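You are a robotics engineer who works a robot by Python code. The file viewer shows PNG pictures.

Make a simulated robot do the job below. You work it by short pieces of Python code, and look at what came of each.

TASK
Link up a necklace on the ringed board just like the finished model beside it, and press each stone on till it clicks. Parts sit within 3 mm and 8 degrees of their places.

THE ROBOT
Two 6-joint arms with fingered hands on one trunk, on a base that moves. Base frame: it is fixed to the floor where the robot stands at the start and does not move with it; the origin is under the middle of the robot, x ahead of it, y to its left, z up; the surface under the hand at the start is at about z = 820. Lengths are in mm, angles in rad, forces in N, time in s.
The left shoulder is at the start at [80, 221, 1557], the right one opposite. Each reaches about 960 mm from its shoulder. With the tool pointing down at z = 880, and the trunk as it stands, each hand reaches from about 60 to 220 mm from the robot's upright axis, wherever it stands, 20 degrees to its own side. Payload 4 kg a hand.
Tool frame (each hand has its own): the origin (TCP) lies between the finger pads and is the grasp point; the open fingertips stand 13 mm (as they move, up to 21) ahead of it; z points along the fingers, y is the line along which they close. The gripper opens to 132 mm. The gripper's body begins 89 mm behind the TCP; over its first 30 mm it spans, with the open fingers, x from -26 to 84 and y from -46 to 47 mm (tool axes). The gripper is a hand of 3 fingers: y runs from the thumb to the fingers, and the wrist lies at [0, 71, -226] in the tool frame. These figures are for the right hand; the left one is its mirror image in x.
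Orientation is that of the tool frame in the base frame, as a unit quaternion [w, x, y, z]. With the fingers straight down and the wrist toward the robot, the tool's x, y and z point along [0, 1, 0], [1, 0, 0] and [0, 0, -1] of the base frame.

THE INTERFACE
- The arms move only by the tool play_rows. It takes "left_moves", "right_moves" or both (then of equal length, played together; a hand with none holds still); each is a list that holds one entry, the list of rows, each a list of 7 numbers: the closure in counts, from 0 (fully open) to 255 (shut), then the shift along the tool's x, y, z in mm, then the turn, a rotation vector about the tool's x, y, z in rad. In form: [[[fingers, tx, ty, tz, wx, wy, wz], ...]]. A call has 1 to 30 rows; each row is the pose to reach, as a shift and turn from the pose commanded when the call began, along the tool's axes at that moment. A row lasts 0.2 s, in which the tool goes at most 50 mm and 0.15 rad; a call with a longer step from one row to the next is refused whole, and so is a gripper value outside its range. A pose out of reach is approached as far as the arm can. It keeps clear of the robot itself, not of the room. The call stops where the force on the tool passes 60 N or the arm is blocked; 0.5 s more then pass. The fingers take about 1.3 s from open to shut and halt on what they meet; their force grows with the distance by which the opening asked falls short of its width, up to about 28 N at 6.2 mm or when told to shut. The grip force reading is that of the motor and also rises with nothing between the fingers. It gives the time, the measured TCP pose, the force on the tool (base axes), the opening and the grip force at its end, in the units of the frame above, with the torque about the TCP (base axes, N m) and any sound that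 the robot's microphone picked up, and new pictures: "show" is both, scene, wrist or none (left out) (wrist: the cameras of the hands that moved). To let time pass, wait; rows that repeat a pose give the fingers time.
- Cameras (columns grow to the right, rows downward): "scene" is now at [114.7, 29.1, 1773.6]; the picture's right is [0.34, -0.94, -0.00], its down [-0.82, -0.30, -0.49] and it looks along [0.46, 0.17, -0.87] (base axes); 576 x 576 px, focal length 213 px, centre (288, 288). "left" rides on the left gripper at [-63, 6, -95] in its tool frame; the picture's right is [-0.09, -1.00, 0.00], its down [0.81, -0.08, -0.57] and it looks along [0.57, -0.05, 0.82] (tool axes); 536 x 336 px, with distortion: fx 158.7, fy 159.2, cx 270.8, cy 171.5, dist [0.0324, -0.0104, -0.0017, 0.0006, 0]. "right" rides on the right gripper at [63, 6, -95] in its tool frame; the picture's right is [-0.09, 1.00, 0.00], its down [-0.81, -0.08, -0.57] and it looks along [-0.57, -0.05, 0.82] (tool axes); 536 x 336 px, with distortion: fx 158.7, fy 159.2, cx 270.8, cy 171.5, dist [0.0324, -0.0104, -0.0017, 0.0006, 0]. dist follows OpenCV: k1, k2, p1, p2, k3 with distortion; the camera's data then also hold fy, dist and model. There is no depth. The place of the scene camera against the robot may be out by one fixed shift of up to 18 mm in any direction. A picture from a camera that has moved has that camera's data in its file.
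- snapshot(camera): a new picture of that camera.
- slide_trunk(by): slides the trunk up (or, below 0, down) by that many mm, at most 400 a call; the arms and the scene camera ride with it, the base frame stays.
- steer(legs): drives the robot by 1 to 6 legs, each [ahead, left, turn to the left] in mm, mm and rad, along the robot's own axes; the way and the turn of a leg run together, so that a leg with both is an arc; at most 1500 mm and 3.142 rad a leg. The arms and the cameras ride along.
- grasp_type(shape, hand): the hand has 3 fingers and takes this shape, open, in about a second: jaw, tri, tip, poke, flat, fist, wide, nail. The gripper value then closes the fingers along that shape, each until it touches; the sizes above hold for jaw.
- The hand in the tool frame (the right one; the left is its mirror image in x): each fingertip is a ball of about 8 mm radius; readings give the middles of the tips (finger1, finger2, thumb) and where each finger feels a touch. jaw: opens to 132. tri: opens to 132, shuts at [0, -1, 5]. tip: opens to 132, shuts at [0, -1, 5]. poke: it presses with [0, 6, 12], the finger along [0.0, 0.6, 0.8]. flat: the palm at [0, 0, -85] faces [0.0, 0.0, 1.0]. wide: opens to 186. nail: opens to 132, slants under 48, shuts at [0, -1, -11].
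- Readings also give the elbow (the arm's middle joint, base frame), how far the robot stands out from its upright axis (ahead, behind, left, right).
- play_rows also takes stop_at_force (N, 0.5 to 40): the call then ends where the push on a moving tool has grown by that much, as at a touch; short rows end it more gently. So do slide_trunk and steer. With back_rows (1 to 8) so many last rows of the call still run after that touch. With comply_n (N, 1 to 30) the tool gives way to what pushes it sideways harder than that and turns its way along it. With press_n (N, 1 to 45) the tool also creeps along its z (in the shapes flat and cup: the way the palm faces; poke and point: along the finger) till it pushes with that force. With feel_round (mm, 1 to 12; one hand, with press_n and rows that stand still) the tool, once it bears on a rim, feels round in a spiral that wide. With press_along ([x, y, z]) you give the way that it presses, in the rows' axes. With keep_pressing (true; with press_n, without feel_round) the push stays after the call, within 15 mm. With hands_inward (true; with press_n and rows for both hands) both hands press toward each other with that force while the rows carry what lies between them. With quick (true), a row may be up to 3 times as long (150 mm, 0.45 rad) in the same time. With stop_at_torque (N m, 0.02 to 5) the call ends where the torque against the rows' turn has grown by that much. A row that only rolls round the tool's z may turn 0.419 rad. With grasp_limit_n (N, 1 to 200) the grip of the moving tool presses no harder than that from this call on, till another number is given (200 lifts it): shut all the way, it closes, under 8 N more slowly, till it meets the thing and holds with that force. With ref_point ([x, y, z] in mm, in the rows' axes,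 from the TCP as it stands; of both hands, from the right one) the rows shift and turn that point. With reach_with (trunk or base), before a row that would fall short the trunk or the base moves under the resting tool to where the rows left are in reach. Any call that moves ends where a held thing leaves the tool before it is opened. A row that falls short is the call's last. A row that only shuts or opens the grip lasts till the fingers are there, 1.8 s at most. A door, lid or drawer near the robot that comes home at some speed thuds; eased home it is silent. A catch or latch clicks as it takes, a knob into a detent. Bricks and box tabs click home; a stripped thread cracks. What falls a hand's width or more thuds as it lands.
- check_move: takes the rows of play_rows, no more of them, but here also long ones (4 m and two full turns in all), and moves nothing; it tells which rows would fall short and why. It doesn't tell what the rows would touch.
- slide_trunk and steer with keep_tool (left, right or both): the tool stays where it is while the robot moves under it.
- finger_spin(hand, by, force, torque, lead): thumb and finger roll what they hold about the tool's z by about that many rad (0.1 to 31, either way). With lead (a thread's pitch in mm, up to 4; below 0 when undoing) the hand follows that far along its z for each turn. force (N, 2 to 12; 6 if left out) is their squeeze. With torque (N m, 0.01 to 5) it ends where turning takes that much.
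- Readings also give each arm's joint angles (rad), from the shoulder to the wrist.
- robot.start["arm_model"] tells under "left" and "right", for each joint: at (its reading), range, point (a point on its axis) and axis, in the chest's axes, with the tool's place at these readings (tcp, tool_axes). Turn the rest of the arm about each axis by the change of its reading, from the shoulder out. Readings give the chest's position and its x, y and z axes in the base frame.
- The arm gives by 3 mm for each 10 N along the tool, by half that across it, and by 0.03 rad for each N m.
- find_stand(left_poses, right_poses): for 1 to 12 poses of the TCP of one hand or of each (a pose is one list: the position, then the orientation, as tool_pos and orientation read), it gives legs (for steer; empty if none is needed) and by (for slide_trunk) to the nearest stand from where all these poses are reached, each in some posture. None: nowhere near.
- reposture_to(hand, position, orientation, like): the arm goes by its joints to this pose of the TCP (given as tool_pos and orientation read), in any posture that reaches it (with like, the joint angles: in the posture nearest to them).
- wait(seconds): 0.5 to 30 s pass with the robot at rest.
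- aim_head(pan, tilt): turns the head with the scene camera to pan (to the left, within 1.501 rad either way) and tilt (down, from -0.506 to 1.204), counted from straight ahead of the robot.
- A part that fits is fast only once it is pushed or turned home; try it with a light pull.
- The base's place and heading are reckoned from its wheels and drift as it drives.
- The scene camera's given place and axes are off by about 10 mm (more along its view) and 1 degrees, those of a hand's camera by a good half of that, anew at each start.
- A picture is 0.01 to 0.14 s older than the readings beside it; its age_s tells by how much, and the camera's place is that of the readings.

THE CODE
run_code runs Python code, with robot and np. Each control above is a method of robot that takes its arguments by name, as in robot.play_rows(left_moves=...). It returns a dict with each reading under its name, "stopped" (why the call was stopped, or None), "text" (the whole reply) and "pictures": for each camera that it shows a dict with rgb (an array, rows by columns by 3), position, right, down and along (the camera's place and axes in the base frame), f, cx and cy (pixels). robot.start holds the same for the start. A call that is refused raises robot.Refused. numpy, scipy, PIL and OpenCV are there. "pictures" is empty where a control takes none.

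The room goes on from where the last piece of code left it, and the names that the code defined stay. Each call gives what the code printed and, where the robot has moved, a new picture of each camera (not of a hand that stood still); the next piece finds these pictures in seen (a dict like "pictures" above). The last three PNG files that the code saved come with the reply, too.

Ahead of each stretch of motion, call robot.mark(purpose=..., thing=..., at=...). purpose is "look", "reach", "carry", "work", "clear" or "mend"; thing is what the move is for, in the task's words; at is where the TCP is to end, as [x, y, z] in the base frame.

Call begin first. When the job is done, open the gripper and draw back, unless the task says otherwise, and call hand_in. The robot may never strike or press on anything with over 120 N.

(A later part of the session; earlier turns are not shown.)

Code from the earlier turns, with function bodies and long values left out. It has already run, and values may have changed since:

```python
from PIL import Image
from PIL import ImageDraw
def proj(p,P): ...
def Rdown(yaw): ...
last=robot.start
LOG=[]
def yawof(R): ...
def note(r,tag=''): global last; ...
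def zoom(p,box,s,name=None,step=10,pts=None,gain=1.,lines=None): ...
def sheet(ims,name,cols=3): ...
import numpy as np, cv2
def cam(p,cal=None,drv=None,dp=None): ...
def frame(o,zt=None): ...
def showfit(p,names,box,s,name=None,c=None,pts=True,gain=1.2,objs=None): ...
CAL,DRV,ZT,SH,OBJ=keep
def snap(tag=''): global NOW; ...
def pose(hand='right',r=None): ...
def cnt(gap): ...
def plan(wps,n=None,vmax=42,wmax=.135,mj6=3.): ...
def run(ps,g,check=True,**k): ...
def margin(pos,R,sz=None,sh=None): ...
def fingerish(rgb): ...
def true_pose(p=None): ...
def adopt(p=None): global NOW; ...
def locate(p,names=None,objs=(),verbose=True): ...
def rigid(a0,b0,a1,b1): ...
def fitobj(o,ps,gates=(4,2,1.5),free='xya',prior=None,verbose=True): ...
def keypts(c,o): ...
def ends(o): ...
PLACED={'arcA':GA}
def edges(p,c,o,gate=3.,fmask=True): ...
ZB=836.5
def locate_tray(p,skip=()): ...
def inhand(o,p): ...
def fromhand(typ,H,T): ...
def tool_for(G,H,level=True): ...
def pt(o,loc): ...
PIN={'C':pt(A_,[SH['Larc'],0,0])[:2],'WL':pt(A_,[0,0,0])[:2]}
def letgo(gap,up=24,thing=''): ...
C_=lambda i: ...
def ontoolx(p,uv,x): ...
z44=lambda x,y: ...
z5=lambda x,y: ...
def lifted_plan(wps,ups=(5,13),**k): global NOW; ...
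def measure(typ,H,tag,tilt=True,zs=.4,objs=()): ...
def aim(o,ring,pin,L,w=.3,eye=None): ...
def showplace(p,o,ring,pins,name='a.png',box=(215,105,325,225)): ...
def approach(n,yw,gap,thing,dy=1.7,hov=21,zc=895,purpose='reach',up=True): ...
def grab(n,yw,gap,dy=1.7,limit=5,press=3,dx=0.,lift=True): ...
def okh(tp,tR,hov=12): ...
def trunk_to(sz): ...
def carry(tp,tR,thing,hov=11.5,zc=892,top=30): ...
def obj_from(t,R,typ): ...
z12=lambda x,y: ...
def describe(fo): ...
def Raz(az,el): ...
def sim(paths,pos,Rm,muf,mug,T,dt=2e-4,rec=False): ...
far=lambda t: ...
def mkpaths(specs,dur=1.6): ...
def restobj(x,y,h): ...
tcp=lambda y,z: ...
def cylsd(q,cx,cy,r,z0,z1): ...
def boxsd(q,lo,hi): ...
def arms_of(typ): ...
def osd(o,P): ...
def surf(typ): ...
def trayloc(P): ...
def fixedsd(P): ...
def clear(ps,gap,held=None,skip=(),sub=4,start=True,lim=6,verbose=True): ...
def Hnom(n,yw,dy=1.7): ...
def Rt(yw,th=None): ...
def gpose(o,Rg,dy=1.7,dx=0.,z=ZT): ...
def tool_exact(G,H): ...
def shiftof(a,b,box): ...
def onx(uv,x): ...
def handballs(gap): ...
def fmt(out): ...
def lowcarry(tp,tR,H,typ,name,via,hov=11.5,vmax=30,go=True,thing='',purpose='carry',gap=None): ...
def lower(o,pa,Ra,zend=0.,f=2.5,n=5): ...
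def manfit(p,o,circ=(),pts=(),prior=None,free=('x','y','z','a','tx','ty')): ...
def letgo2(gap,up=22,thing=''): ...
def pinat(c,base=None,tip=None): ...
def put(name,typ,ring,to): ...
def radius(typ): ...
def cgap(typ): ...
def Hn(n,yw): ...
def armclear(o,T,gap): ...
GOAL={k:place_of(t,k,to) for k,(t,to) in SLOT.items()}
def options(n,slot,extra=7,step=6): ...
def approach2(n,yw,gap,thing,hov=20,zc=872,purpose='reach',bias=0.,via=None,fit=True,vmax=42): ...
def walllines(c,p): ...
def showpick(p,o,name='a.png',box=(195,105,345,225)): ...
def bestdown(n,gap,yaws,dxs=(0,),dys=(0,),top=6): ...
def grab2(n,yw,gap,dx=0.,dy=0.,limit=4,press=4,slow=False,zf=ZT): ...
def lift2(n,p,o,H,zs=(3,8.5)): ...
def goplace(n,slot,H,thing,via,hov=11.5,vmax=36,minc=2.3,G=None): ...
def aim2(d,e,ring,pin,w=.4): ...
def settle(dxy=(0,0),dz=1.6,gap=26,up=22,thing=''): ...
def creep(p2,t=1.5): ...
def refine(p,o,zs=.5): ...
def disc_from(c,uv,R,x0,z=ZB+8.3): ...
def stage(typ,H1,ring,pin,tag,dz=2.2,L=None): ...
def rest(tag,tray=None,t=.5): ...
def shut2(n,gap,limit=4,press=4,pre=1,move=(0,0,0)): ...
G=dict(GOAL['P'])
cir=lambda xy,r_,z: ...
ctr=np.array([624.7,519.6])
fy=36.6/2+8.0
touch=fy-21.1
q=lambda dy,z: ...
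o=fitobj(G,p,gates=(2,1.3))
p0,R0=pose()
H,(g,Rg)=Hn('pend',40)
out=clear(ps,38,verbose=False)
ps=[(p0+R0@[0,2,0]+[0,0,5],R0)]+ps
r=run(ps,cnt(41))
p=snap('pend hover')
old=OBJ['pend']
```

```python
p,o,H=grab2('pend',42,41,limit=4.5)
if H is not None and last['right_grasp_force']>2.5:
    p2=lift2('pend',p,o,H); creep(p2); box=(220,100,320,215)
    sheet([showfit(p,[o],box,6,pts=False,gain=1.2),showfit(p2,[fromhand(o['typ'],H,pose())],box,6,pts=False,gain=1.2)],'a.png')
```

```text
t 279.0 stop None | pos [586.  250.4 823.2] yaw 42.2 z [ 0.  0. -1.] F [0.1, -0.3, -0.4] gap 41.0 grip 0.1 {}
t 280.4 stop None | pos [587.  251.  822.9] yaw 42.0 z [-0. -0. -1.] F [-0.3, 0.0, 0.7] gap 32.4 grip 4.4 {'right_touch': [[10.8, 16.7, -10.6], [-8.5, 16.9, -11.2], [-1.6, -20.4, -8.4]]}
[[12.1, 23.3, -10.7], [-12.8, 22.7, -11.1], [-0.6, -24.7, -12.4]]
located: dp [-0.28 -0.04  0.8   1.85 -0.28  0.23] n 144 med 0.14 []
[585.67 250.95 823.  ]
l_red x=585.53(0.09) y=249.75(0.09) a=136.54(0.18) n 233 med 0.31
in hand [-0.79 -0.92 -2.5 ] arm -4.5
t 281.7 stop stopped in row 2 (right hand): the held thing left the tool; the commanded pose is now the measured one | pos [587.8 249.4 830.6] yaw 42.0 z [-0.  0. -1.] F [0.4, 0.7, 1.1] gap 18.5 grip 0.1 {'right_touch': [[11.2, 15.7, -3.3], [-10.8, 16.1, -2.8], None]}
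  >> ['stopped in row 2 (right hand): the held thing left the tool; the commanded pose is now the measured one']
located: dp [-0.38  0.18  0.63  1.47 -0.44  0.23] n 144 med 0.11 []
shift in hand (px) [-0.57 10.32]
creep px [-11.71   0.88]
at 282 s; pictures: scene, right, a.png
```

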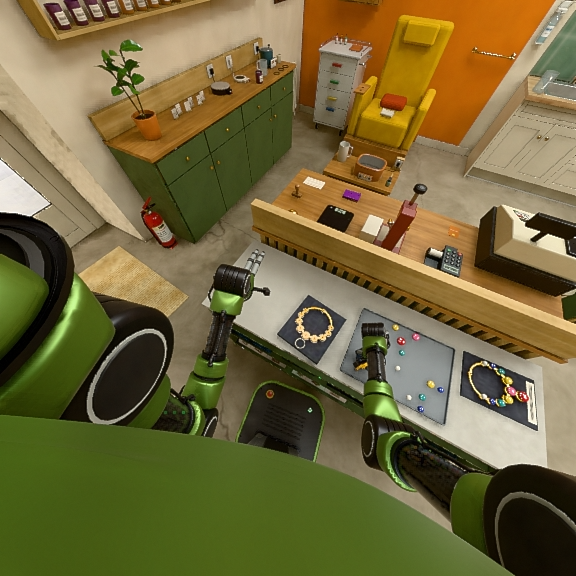

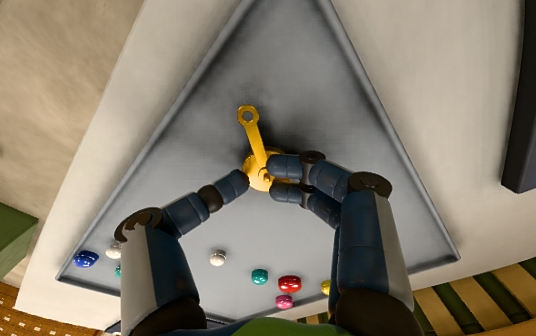

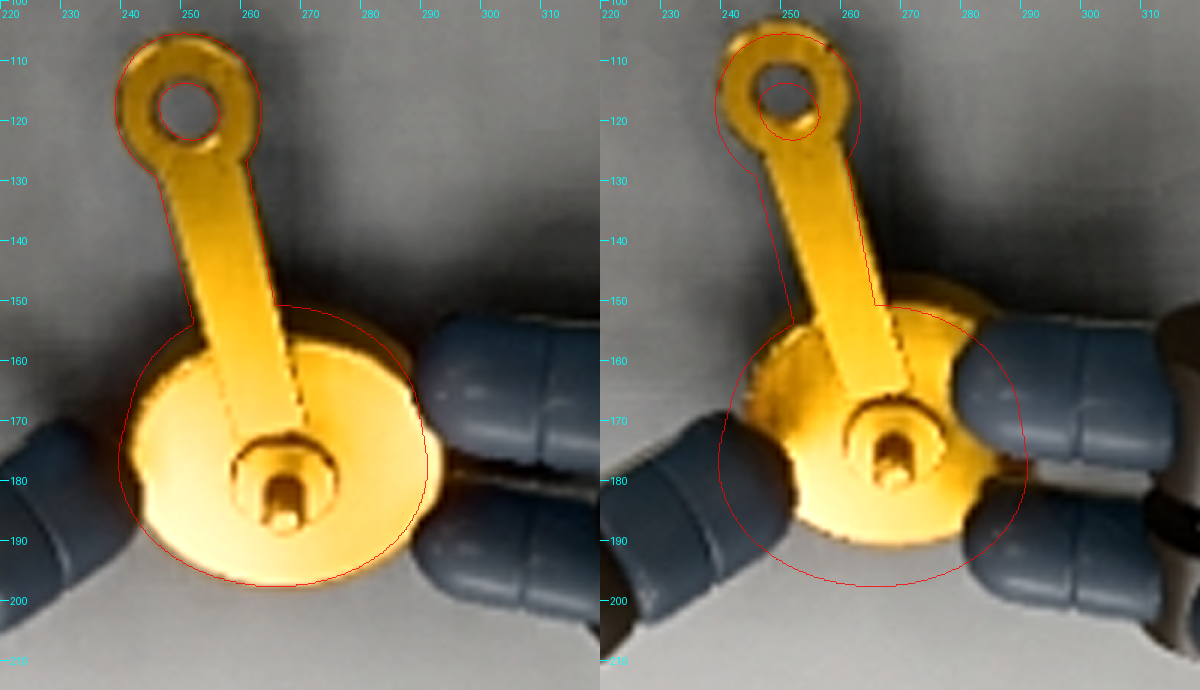

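```python
p=rest('pend slipped','pend'); print(last['right_fingertips'])
zoom(p,(200,85,340,220),7,'a.png',gain=1.3)
```

```text
t 282.9 stop None | pos [587.7 249.4 830.6] yaw 42.0 z [-0.  0. -1.] F [0.2, 0.6, 1.3] gap 10.6 grip 5.0 {'right_touch': [[9.6, 3.4, -3.5], None, [3.0, -18.3, -2.0]]}
located: dp [-0.43  0.21  0.5   1.14 -0.87  0.3 ] n 140 med 0.12 []
[586.28 250.76 830.79]
[[12.2, 7.7, -10.5], [-12.6, 6.1, -12.6], [0.3, -19.9, -12.6]]
at 283 s; pictures: scene, a.png
```

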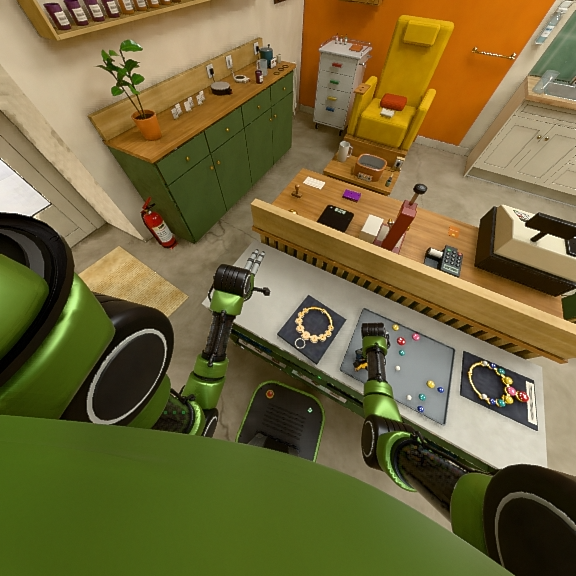

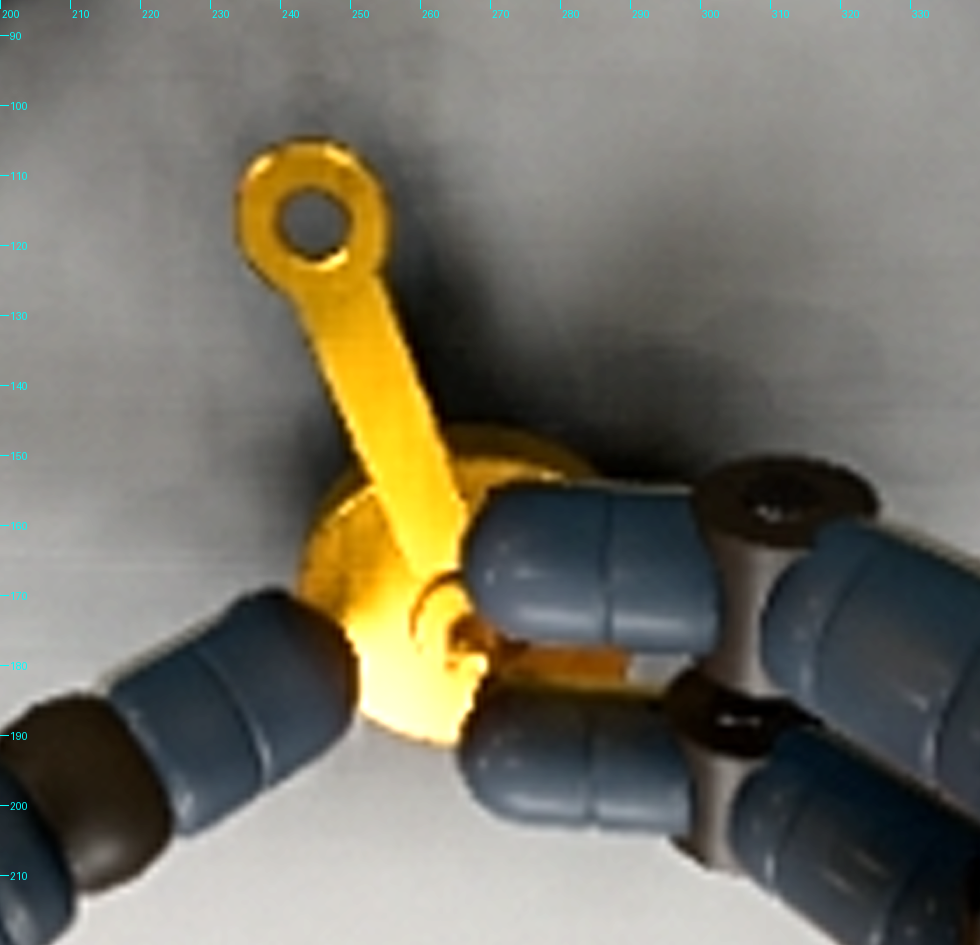

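```python
p0,R0=pose(); Rg=Rt(45,2.)
robot.mark(purpose='mend',thing='pendant',at=[586,250,823])
r=run([(p0+[0,0,2],R0),(p0+[0,0,3],Rg),(p0+[0,0,3],Rg)],cnt(42),check=False)
p=snap('pend open'); locate_tray(p,['pend']); adopt(); print(pose()[0],r['right_fingertips'])
o=dict(OBJ['pend']); o['a']=np.radians(142); OBJ['pend']=o=fitobj(o,p,gates=(5,3,1.5)); print(inhand(o,p)[0])
showpick(p,o,box=(200,85,340,220))
```

```text
t 284.1 stop None | pos [587.3 249.  834.5] yaw 44.9 z [-0.02 -0.03 -1.  ] F [0.0, -0.5, -0.8] gap 41.8 grip 0.0 {}
located: dp [-0.19  0.09  0.06  0.61 -1.07 -0.08] n 138 med 0.11 []
[586.37 250.2  834.17] [[12.9, 27.8, -10.9], [-12.1, 28.1, -11.4], [-0.5, -30.7, -10.4]]
l_red x=587.96(0.08) y=251.04(0.10) a=147.24(0.18) n 218 med 0.29
[-0.51  2.03  8.59]
at 284 s; pictures: scene, right, a.png
```

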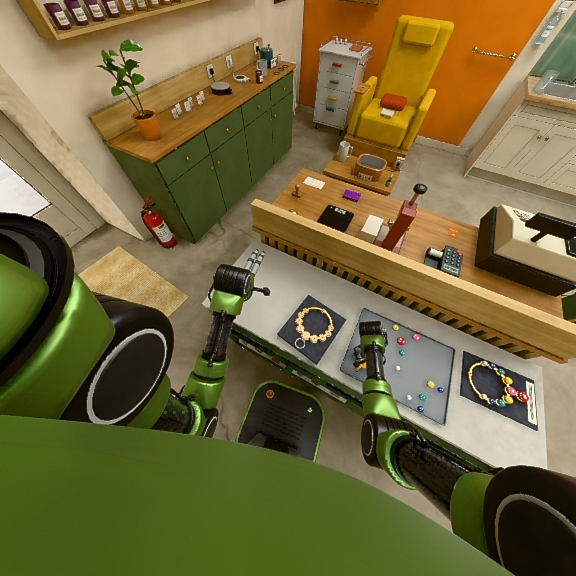

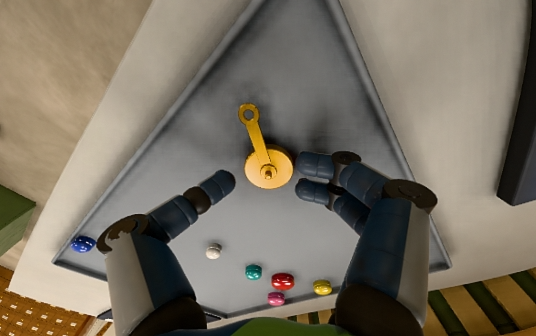

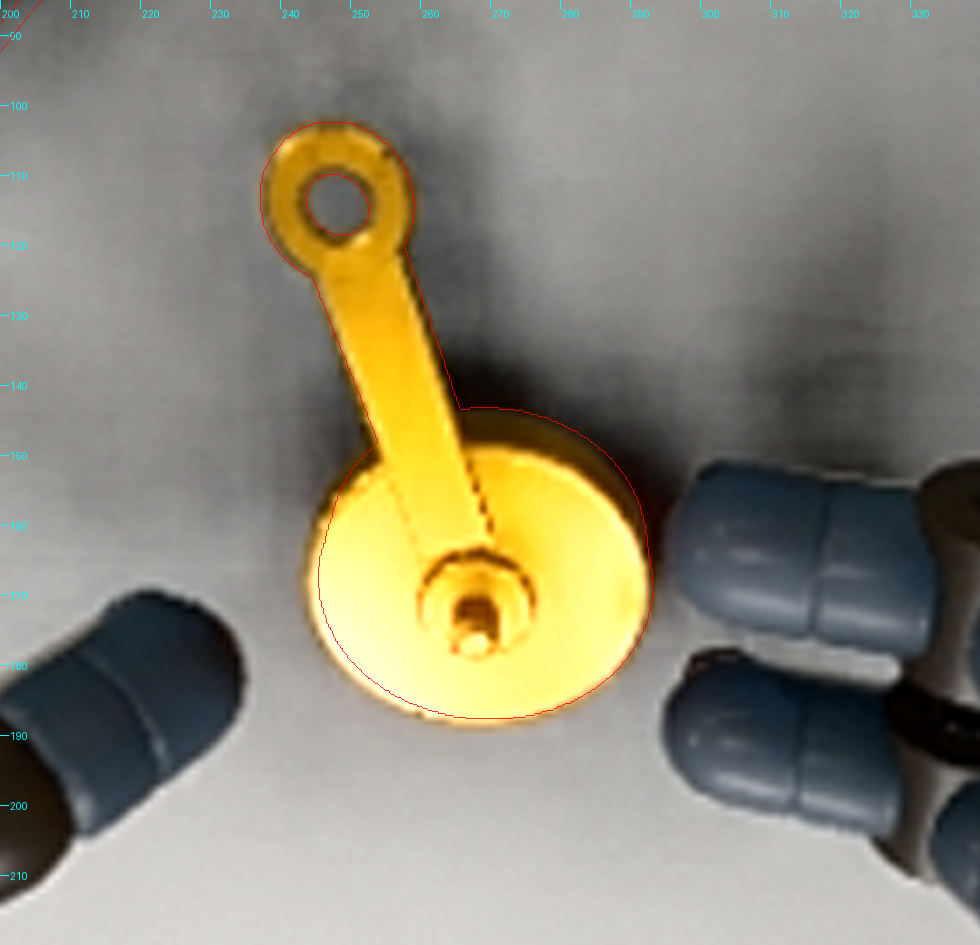

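```python
SH['dred']=18.85; OBJ['pend']=o=fitobj(o,p,gates=(2.5,1.5)); Rg=Rt(47,2.); g=gpose(o,Rg,dy=0.); p0,R0=pose(); print(g-p0)
r=run([(np.r_[g[:2],p0[2]-4],Rg),(g+[0,0,2.5],Rg),(g+[0,0,.5],Rg)],cnt(42),check=False)
r=run([pose()]*2,cnt(42),check=False,press_n=6); print(r['right_fingertips'])
p,o,H=shut2('pend',42,limit=6,press=6,pre=0)
showfit(p,[o],(215,100,325,215),8,'a.png',pts=False,gain=1.2)
```

```text
l_red x=587.68(0.07) y=250.47(0.10) a=146.39(0.17) n 251 med 0.27
[  1.25   0.19 -11.36]
t 285.1 stop None | pos [587.8 250.5 823.8] yaw 47.1 z [-0.02 -0.02 -1.  ] F [-0.2, 0.2, -0.5] gap 41.7 grip 0.1 {'right_touch': [[8.8, 24.4, -2.4], None, None]}
t 286.1 stop None | pos [586.9 250.4 823. ] yaw 47.1 z [-0.02 -0.02 -1.  ] F [-1.5, -0.4, 6.4] gap 42.4 grip 0.0 {'right_touch': [[10.1, 24.0, -3.0], [-13.7, 23.9, -2.9], [-2.0, -30.4, -1.0]]}
[[11.3, 29.3, -10.8], [-12.2, 28.9, -11.2], [-0.6, -29.8, -11.9]]
t 287.3 stop None | pos [587.3 250.3 822.6] yaw 47.1 z [-0.03 -0.02 -1.  ] F [-0.2, 0.2, 5.8] gap 31.7 grip 5.7 {'right_touch': [[10.7, 18.9, -8.2], [-10.6, 18.8, -7.1], [-1.0, -19.2, -8.2]]}
[[12.5, 23.2, -11.1], [-11.8, 23.7, -10.9], [0.0, -23.7, -13.8]]
located: dp [-0.07  0.2   0.15  0.73 -0.19 -0.14] n 173 med 0.12 []
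[587.66 251.   822.49]
l_red x=588.21(0.08) y=250.91(0.09) a=146.02(0.17) n 238 med 0.25
in hand [-0.45  0.2  -3.03] arm -9.0
at 287 s; pictures: scene, right, a.png
```

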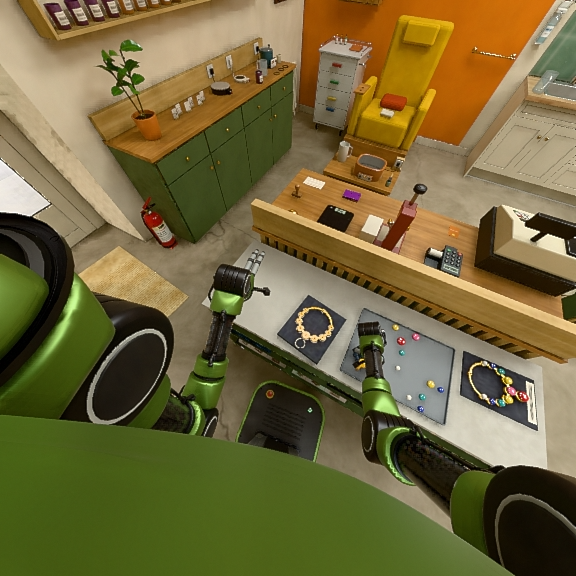

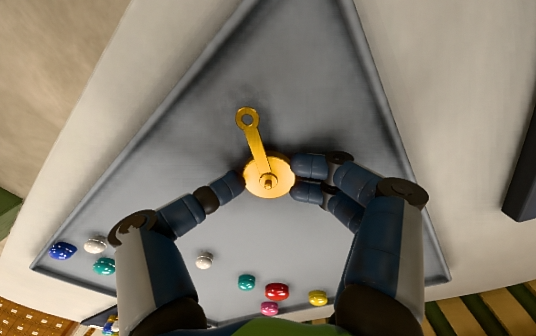

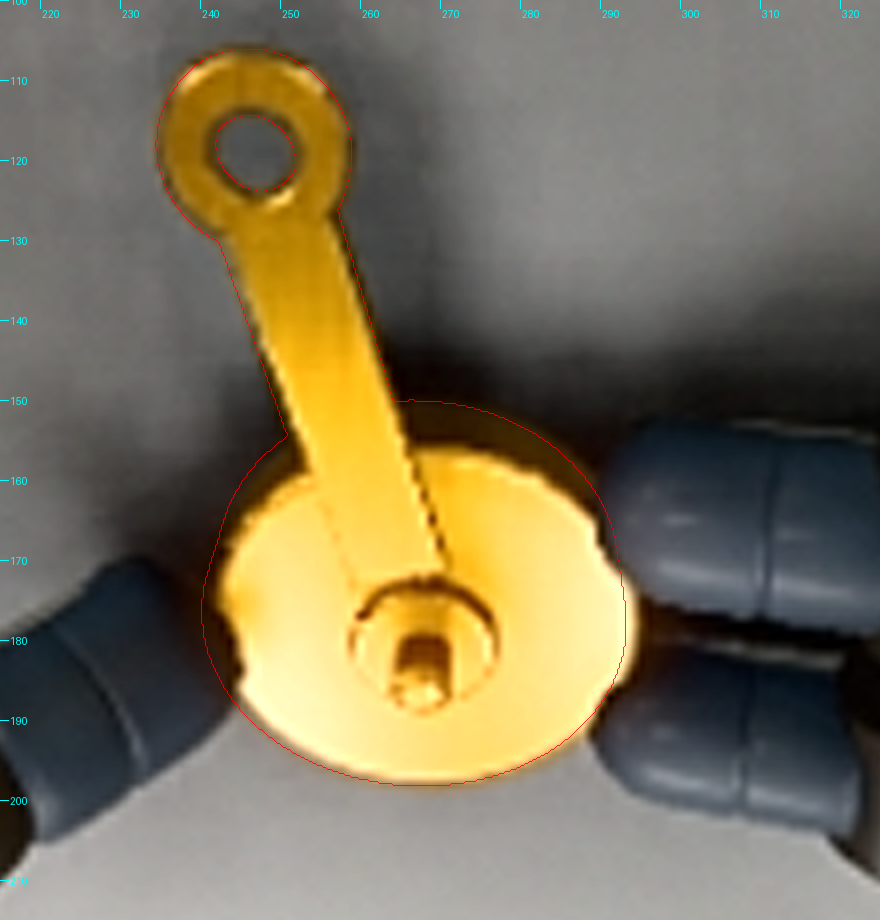

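```python
p2=lift2('pend',p,o,H,zs=(1.5,4,8)); print(last['right_fingertips'])
if last['right_grasp_force']>3: creep(p2,2.)
box=(220,100,320,215)
sheet([showfit(p,[o],box,6,pts=False,gain=1.2),showfit(p2,[fromhand(o['typ'],H,pose())],box,6,pts=False,gain=1.2)],'a.png')
```

```text
t 288.3 stop None | pos [586.3 249.6 828.5] yaw 47.1 z [-0.03 -0.02 -1.  ] F [-0.6, -0.3, -0.4] gap 31.6 grip 5.4 {'right_touch': [[9.5, 17.6, -10.6], [-8.5, 17.8, -11.1], [0.4, -18.0, -10.0]]}
located: dp [-0.32  0.08 -0.18  0.09 -0.65  0.45] n 165 med 0.10 []
shift in hand (px) [ 0.22 -0.06]
[[12.6, 24.5, -11.7], [-11.8, 23.7, -10.9], [0.0, -23.7, -13.8]]
creep px [-0.16 -0.2 ]
at 288 s; pictures: scene, right, a.png
```

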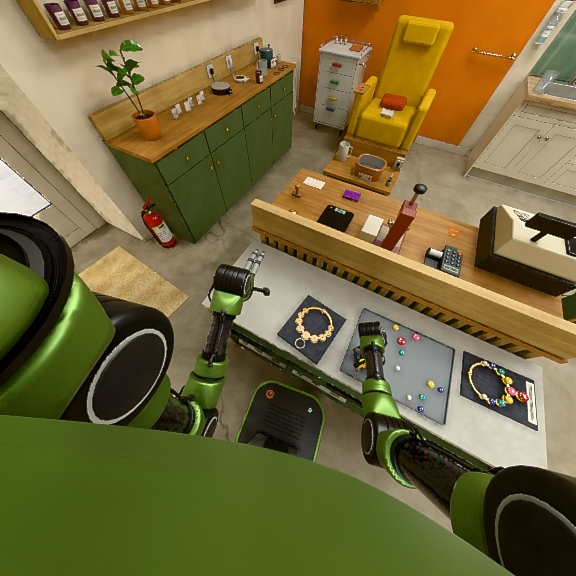

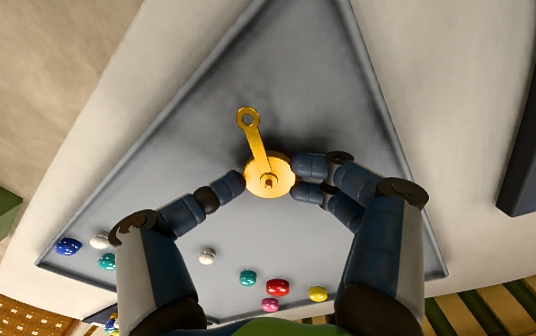

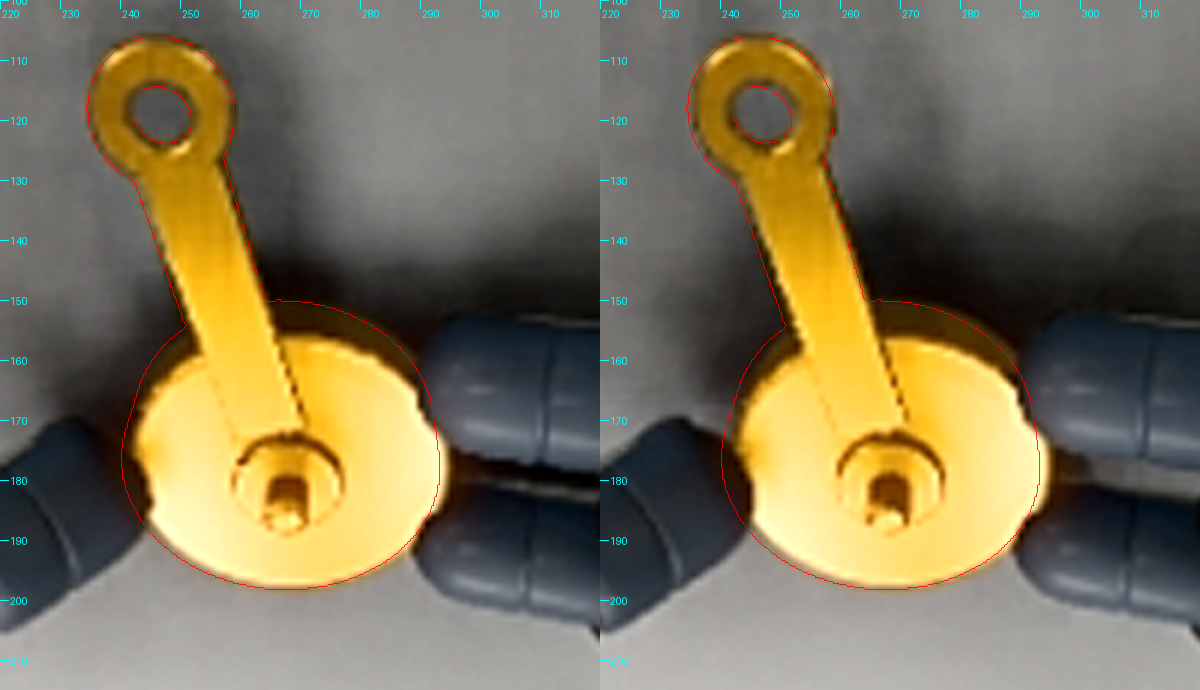

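```python
for k in range(2):
    r=note(robot.wait(seconds=1.5)); p3=dict(robot.snapshot(camera='right')['pictures']['right'])
    print([shiftof(p2,p3,b) for b in ((252,165,286,195),(232,103,262,132),(225,165,245,200),(288,150,320,200))])
```

```text
t 289.8 stop None | pos [587.7 250.2 829.1] yaw 47.1 z [-0.03 -0.02 -1.  ] F [-1.0, -0.2, -0.9] gap 31.6 grip 6.2 {'right_touch': [[8.8, 18.3, -11.2], [-8.8, 16.8, -11.6], [0.1, -18.1, -10.0]]}
[array([ 0.01, -0.02], dtype=float32), array([0.01, 0.01], dtype=float32), array([ 0.  , -0.05], dtype=float32), array([-0.04,  0.02], dtype=float32)]
t 291.3 stop None | pos [587.8 250.2 829.1] yaw 47.1 z [-0.03 -0.02 -1.  ] F [-0.1, 0.5, 0.6] gap 29.2 grip 5.6 {}
[array([ 0.06, -0.28], dtype=float32), array([-0.75, -0.16], dtype=float32), array([-0.55, -0.05], dtype=float32), array([-1.12, -0.09], dtype=float32)]
at 291 s; pictures: scene
```

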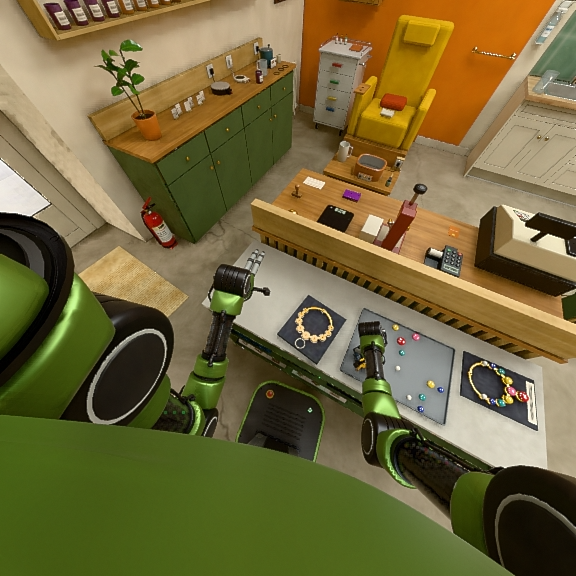

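```python
print(r['text'])
p=rest('pend lost','pend'); print(last['right_fingertips'])
sheet([zoom(p3,(210,95,330,215),6,gain=1.2),zoom(p,(210,95,330,215),6,gain=1.2)],'a.png')
```

```text
clock: 291.3
left_tool_pos: [688.3, 756.0, 1142.7]
left_orientation: [0.291, 0.632, 0.617, 0.368]
left_force: [0.0, 0.4, 0.0]
left_mean force: [-0.18, 0.1, -0.01]
left_moment: [0.0, -0.01, 0.02]
left_finger_gap: 131.7
left_grasp_force: 0.1
left_shape: jaw
left_fingertips: [[-12.1, 73.7, 5.3], [11.5, 74.1, 4.9], [-0.4, -74.2, 3.9]]
left_joint angles: [0.089, -0.319, 0.0, 2.347, -0.094, -1.747, -0.08]
left_elbow: [217.3, 713.7, 1211.6]
right_tool_pos: [587.8, 250.2, 829.1]
right_orientation: [-0.008, 0.366, 0.931, -0.014]
right_force: [-0.1, 0.5, 0.6]
right_mean force: [-0.06, -0.05, -0.33]
right_moment: [-0.02, 0.0, -0.01]
right_finger_gap: 29.2
right_grasp_force: 5.6
right_shape: nail
right_fingertips: [[11.9, 22.2, -11.8], [-11.1, 22.2, -11.5], [0.1, -23.2, -11.7]]
right_joint angles: [-0.113, 0.016, 0.0, 1.211, -0.469, -1.791, -0.698]
right_elbow: [332.6, 276.8, 1202.8]
trunk travel left (down, up): [-831.0, 9.0]
robot x, y, heading: [213.3, 493.0, -0.025]
stands out: [526.0, 290.0, 299.0, 303.0]
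chest position: [215.9, 496.0, 1578.9]
chest axes: [[0.9998, -0.0211, -0.0013], [0.0211, 0.9998, -0.0001], [0.0013, 0.0, 1.0]]
head pan, tilt: [0.349, 1.054]
t 291.8 stop None | pos [587.8 250.6 830.1] yaw 47.1 z [-0.03 -0.02 -1.  ] F [0.2, 0.2, 1.1] gap 25.8 grip 5.9 {'right_touch': [[7.0, 15.9, -2.4], [-7.6, 15.9, -2.6], [0.2, -20.3, -3.5]]}
located: dp [-0.59 -0.17 -0.05  0.54 -0.93  1.02] n 167 med 0.12 []
[587.38 251.01 829.7 ]
[[11.2, 20.9, -10.9], [-12.4, 21.1, -10.4], [0.1, -21.5, -11.7]]
at 292 s; pictures: scene, right, a.png
```

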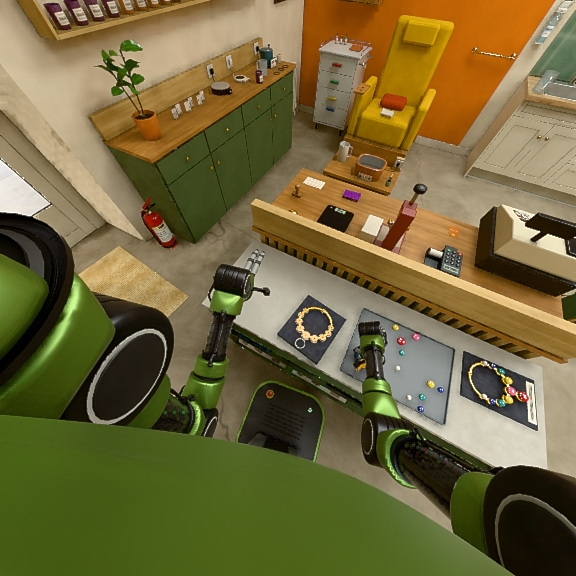

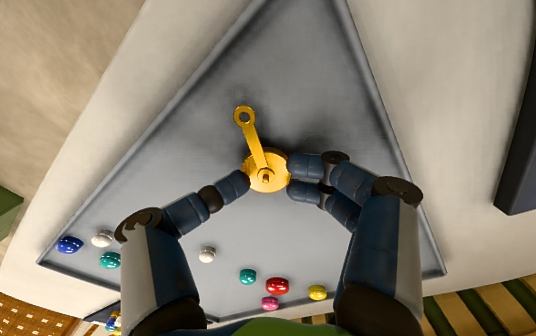

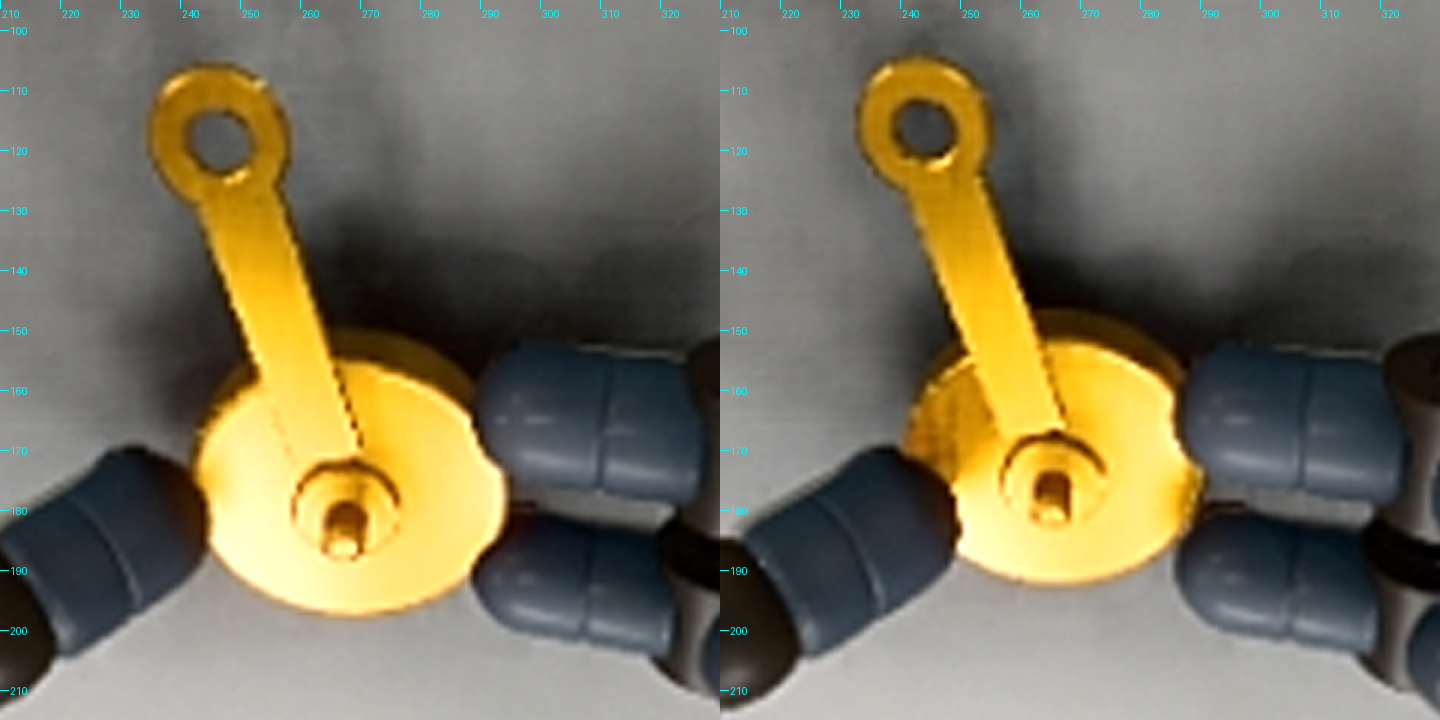

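```python
def toolview(p,x,yr,zr,s=14,gain=2.2):
    c=cam(p,dp=p.get('dp')); T=true_pose(p)
    ys=np.arange(yr[0],yr[1],1/s); zs=np.arange(zr[0],zr[1],1/s); Y,Z=np.meshgrid(ys,zs)
    uv=proj(c,T[0]+np.stack([0*Y+x,Y,Z],-1)@T[1].T).astype(np.float32)
    im=cv2.remap(p['rgb'],uv[...,0],uv[...,1],cv2.INTER_CUBIC).astype(float); im=(255*(np.clip(im,0,255)/255)**.5).astype(np.uint8)
    I=Image.fromarray(im); d=ImageDraw.Draw(I)
    for y in range(int(np.ceil(yr[0]/10)*10),int(yr[1]),10): d.text(((y-yr[0])*s,0),str(y),fill=(255,0,0))
    for z in range(int(np.ceil(zr[0]/10)*10),int(zr[1]),10): d.text((0,(z-zr[0])*s),str(z),fill=(255,0,0))
    for t in p['tips']:
        if abs(t[0]-x)<3: X,Y_=(t[1]-yr[0])*s,(t[2]-zr[0])*s; d.ellipse([X-3,Y_-3,X+3,Y_+3],fill=(255,0,0))
    return I
idx={q['tag']:i for i,q in enumerate(LOG)}; print([ (k,v) for k,v in idx.items() if v>40])
ims=[toolview(LOG[i],0,(LOG[i]['tips'][2][1]-32,LOG[i]['tips'][2][1]+14),(LOG[i]['tips'][2][2]-36,LOG[i]['tips'][2][2]+22),s=9) for i in (2,36,44,idx['L2 nail hover'],idx['pend open'],idx['L3 hover'])]
sheet(ims,'a.png',cols=3)
```

```text
[('L2 shut', 50), ('L2 lifted', 51), ('L2 look2', 41), ('L2 rim hover', 42), ('ctx', 43), ('L2 down', 58), ('L2 over spot', 46), ('L2 set', 47), ('L2 prestroke', 48), ('L2 stroked', 49), ('L2 nail hover', 52), ('L2 nail down', 53), ('L2 nail shut', 54), ('L2 nail lifted', 55), ('L2 nail waited', 56), ('L2 over BR', 57), ('L2 down2', 59), ('L2 released', 60), ('L3 hover', 61), ('L3 shut', 62), ('L3 lifted', 63), ('L3 over BL', 64), ('L3 down', 65), ('L3 released', 66), ('L1 hover', 67), ('L1 shut', 68), ('L1 lifted', 69), ('L1 over TL', 70), ('L1 down', 71), ('L1 down2', 72), ('L1 released', 73), ('L4 hover', 74), ('L4 shut', 75), ('L4 lifted', 76), ('L4 over YL', 77), ('L4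 down', 78), ('L4 released', 79), ('L6 hover', 80), ('L6 shut', 81), ('L6 lifted', 82), ('L6 over TR', 83), ('L6 low', 84), ('L6 low b', 85), ('L6 down', 86), ('L6 released', 87), ('L5 hover', 88), ('L5 hover b', 89), ('L5 shut', 90), ('L5 lifted', 91), ('L5 over YR', 92), ('L5 down', 93), ('L5 released', 94), ('cen hover', 95), ('cen down', 100), ('cen shut', 97), ('cen lifted', 98), ('cen over P', 99), ('cen released', 101), ('cen nudged', 102), ('pend hover', 103), ('pend shut', 108), ('pend lifted', 109), ('pend slipped', 106), ('pend open', 107), ('pend lost', 110)]
at 292 s; pictures: a.png
```

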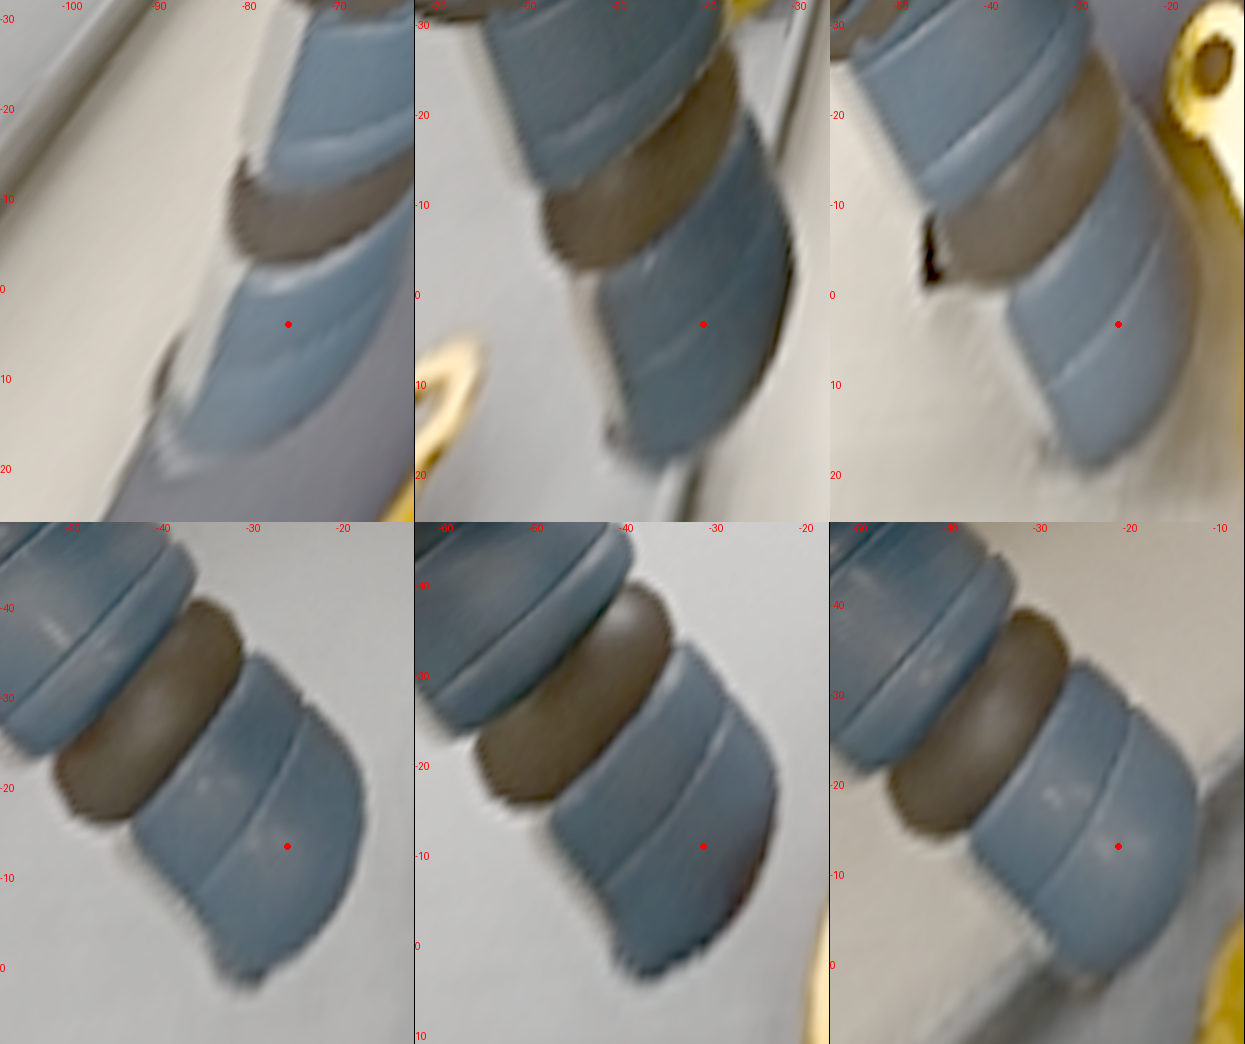

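```python
def closeups(names,k=3,s0=300):
    ims=[]
    for n in names:
        o=OBJ[n]; C=[]
        for i,q in enumerate(LOG):
            if i<5 or 'T' not in q: continue
            c=cam(q,dp=q.get('dp')); v=np.array([o['x'],o['y'],ZT+7])-c['position']; d=np.linalg.norm(v)
            if v@c['along']<.5*d: continue
            uv=np.ravel(proj(c,(v+c['position'])[None])); R=radius(o['typ'])*c['f']/(v@c['along'])
            if not(R*1.4<uv[0]<536-R*1.4 and R*1.4<uv[1]<336-R*1.4): continue
            if 'fm' not in q: q['fm']=fingerish(q['rgb'])
            if q['fm'][int(uv[1]-R):int(uv[1]+R),int(uv[0]-R):int(uv[0]+R)].mean()>.12: continue
            el=np.degrees(np.arcsin(-v[2]/d)); C.append((R*np.cos(np.radians(el))**2.5,i,uv,R,el))
        C.sort(key=lambda t:-t[0])
        for _,i,uv,R,el in C[:k]:
            q=LOG[i]; c=cam(q,dp=q.get('dp')); ctr=np.array([o['x'],o['y'],ZT+7]); v=ctr-c['position']; v/=np.linalg.norm(v); rt=np.cross(v,[0,0,1]); rt/=np.linalg.norm(rt); up=np.cross(rt,v)
            a=np.linspace(-22,22,s0); U,V=np.meshgrid(a,-a); w=proj(c,ctr+U[...,None]*rt+V[...,None]*up).astype(np.float32)
            I=Image.fromarray(cv2.remap(q['rgb'],w[...,0],w[...,1],cv2.INTER_CUBIC)); d=ImageDraw.Draw(I); d.text((2,2),'%s %d el %.0f'%(n,i,el),fill=(0,0,0))
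            for z in (0,5,10,15):
                y=(22-(z-7)*up[2])/44*s0; d.line([(s0/2-4,y),(s0/2+4,y)],fill=(0,255,0))
            ims.append(I)
    return ims
sheet(closeups(['red','pink','yel1','teal1','white1','white2','blue2','yel2'],k=2),'a.png',cols=4)
```

```text
at 292 s; pictures: a.png
```

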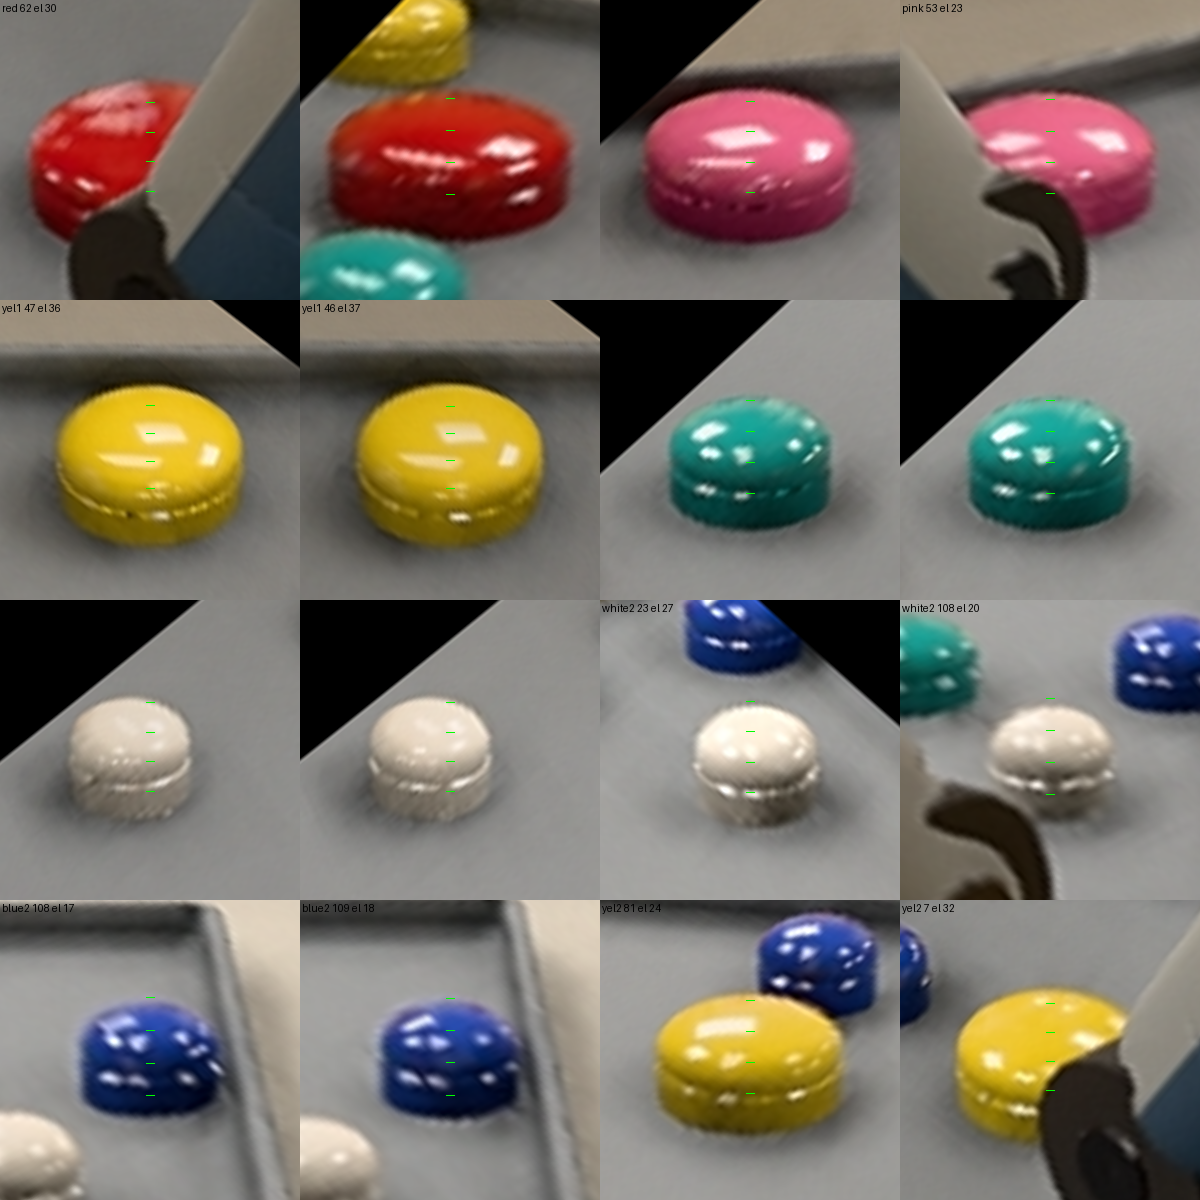

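```python
p=LOG[-1]; o=dict(OBJ['pend']); o=fitobj(o,p,gates=(4,2,1.5)); OBJ['pend']=o
d=np.degrees(o['a']); yw=d-180; Rg=Rdown(np.radians(yw))
fy=np.sqrt((18.85+8)**2-144); ty=43.75+6.5+8; print('gap',fy+ty-16.5,'disc at y',(ty-fy)/2)
for zb in (-3,3,9):
    g=np.array([o['x'],o['y'],ZT])-Rg@[0,(ty-fy)/2,zb]; t,R=frame(o); H=(Rg.T@(t-g),Rg.T@R); tp,tR=tool_for(GOAL['R'],H)
    print(zb,g,margin(g,Rg),margin(g+[0,0,20],Rg),'|',tp,yawof(tR),margin(tp,tR),margin(tp+[0,0,14],tR))
th=np.array([o['x'],o['y'],ZT])+frame(o)[1]@[ty+3.5,0,0]; print('thumb to wall',-trayloc(th))
```

```text
l_red x=587.42(0.07) y=249.93(0.12) a=148.21(0.20) n 243 med 0.27
gap 65.76921106114854 disc at y 17.11539446942573
-3 [572.87 258.94 822.51] (np.float64(8.1), np.float64(149.1), 88) (np.float64(4.5), np.float64(148.1), 105) | [598.55 527.89 833.5 ] 161.49465484341854 (np.float64(53.7), np.float64(77.0), 85) (np.float64(51.6), np.float64(74.9), 97)
3 [572.87 258.94 828.51] (np.float64(7.0), np.float64(148.8), 93) (np.float64(3.4), np.float64(147.7), 109) | [598.55 527.89 839.5 ] 161.49465484341854 (np.float64(52.8), np.float64(76.1), 90) (np.float64(50.8), np.float64(74.1), 102)
9 [572.87 258.94 834.51] (np.float64(5.9), np.float64(148.5), 98) (np.float64(2.3), np.float64(147.4), 114) | [598.55 527.89 845.5 ] 161.49465484341854 (np.float64(51.9), np.float64(75.2), 95) (np.float64(49.9), np.float64(73.3), 106)
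thumb to wall 10.171007504112058
at 292 s; pictures: none, as the robot has not moved
```

```python
p0,R0=pose(); g=np.array([o['x'],o['y'],ZT])-Rg@[0,(ty-fy)/2,-3]
robot.mark(purpose='mend',thing='pendant',at=list(g+[0,0,6]))
ps=plan([(p0+[0,0,6],46),(p0+[-4,2,19],25),(np.r_[g[:2],848],yw)],mj6=1.5,wmax=.143)
gs=[cnt(v) for v in np.interp(np.arange(len(ps)),[0,2,5,8],[38,44,50,72])]; print(len(ps),np.array([a[2] for a,b in ps]))
r=run(ps,gs); print(r['right_fingertips'])
p=snap('pend long hover'); locate_tray(p,['pend']); adopt(); print(pose()[0])
OBJ['pend']=o=fitobj(o,p); showpick(p,o,box=(175,105,365,235))
```

```text
lean up to 2, at the end 0
12 [840.15 846.06 848.45 848.7  848.69 848.67 848.61 848.53 848.4  848.24 848.08 848.  ]
ik err max 0.2 qmin [-0.1  -0.03  0.    1.25 -0.44 -1.98 -0.67] qmax [ 0.13  0.01  0.    1.32  0.27 -1.85  0.42] end [ 0.13 -0.03  0.    1.32  0.27 -1.94  0.42]
t 294.8 stop None | pos [573.1 258.1 847.6] yaw -31.7 z [ 0.01 -0.   -1.  ] F [-0.2, -0.7, -0.3] gap 72.0 grip 0.2 {}
[[12.0, 44.2, 4.9], [-12.1, 45.0, 5.2], [-0.7, -44.7, 4.0]]
located: dp [-0.02  0.35 -0.49 -0.6  -1.   -0.33] n 136 med 0.08 []
[573.33 259.21 846.78]
l_red x=587.17(0.08) y=249.62(0.07) a=146.61(0.18) n 232 med 0.19
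at 295 s; pictures: scene, right, a.png
```

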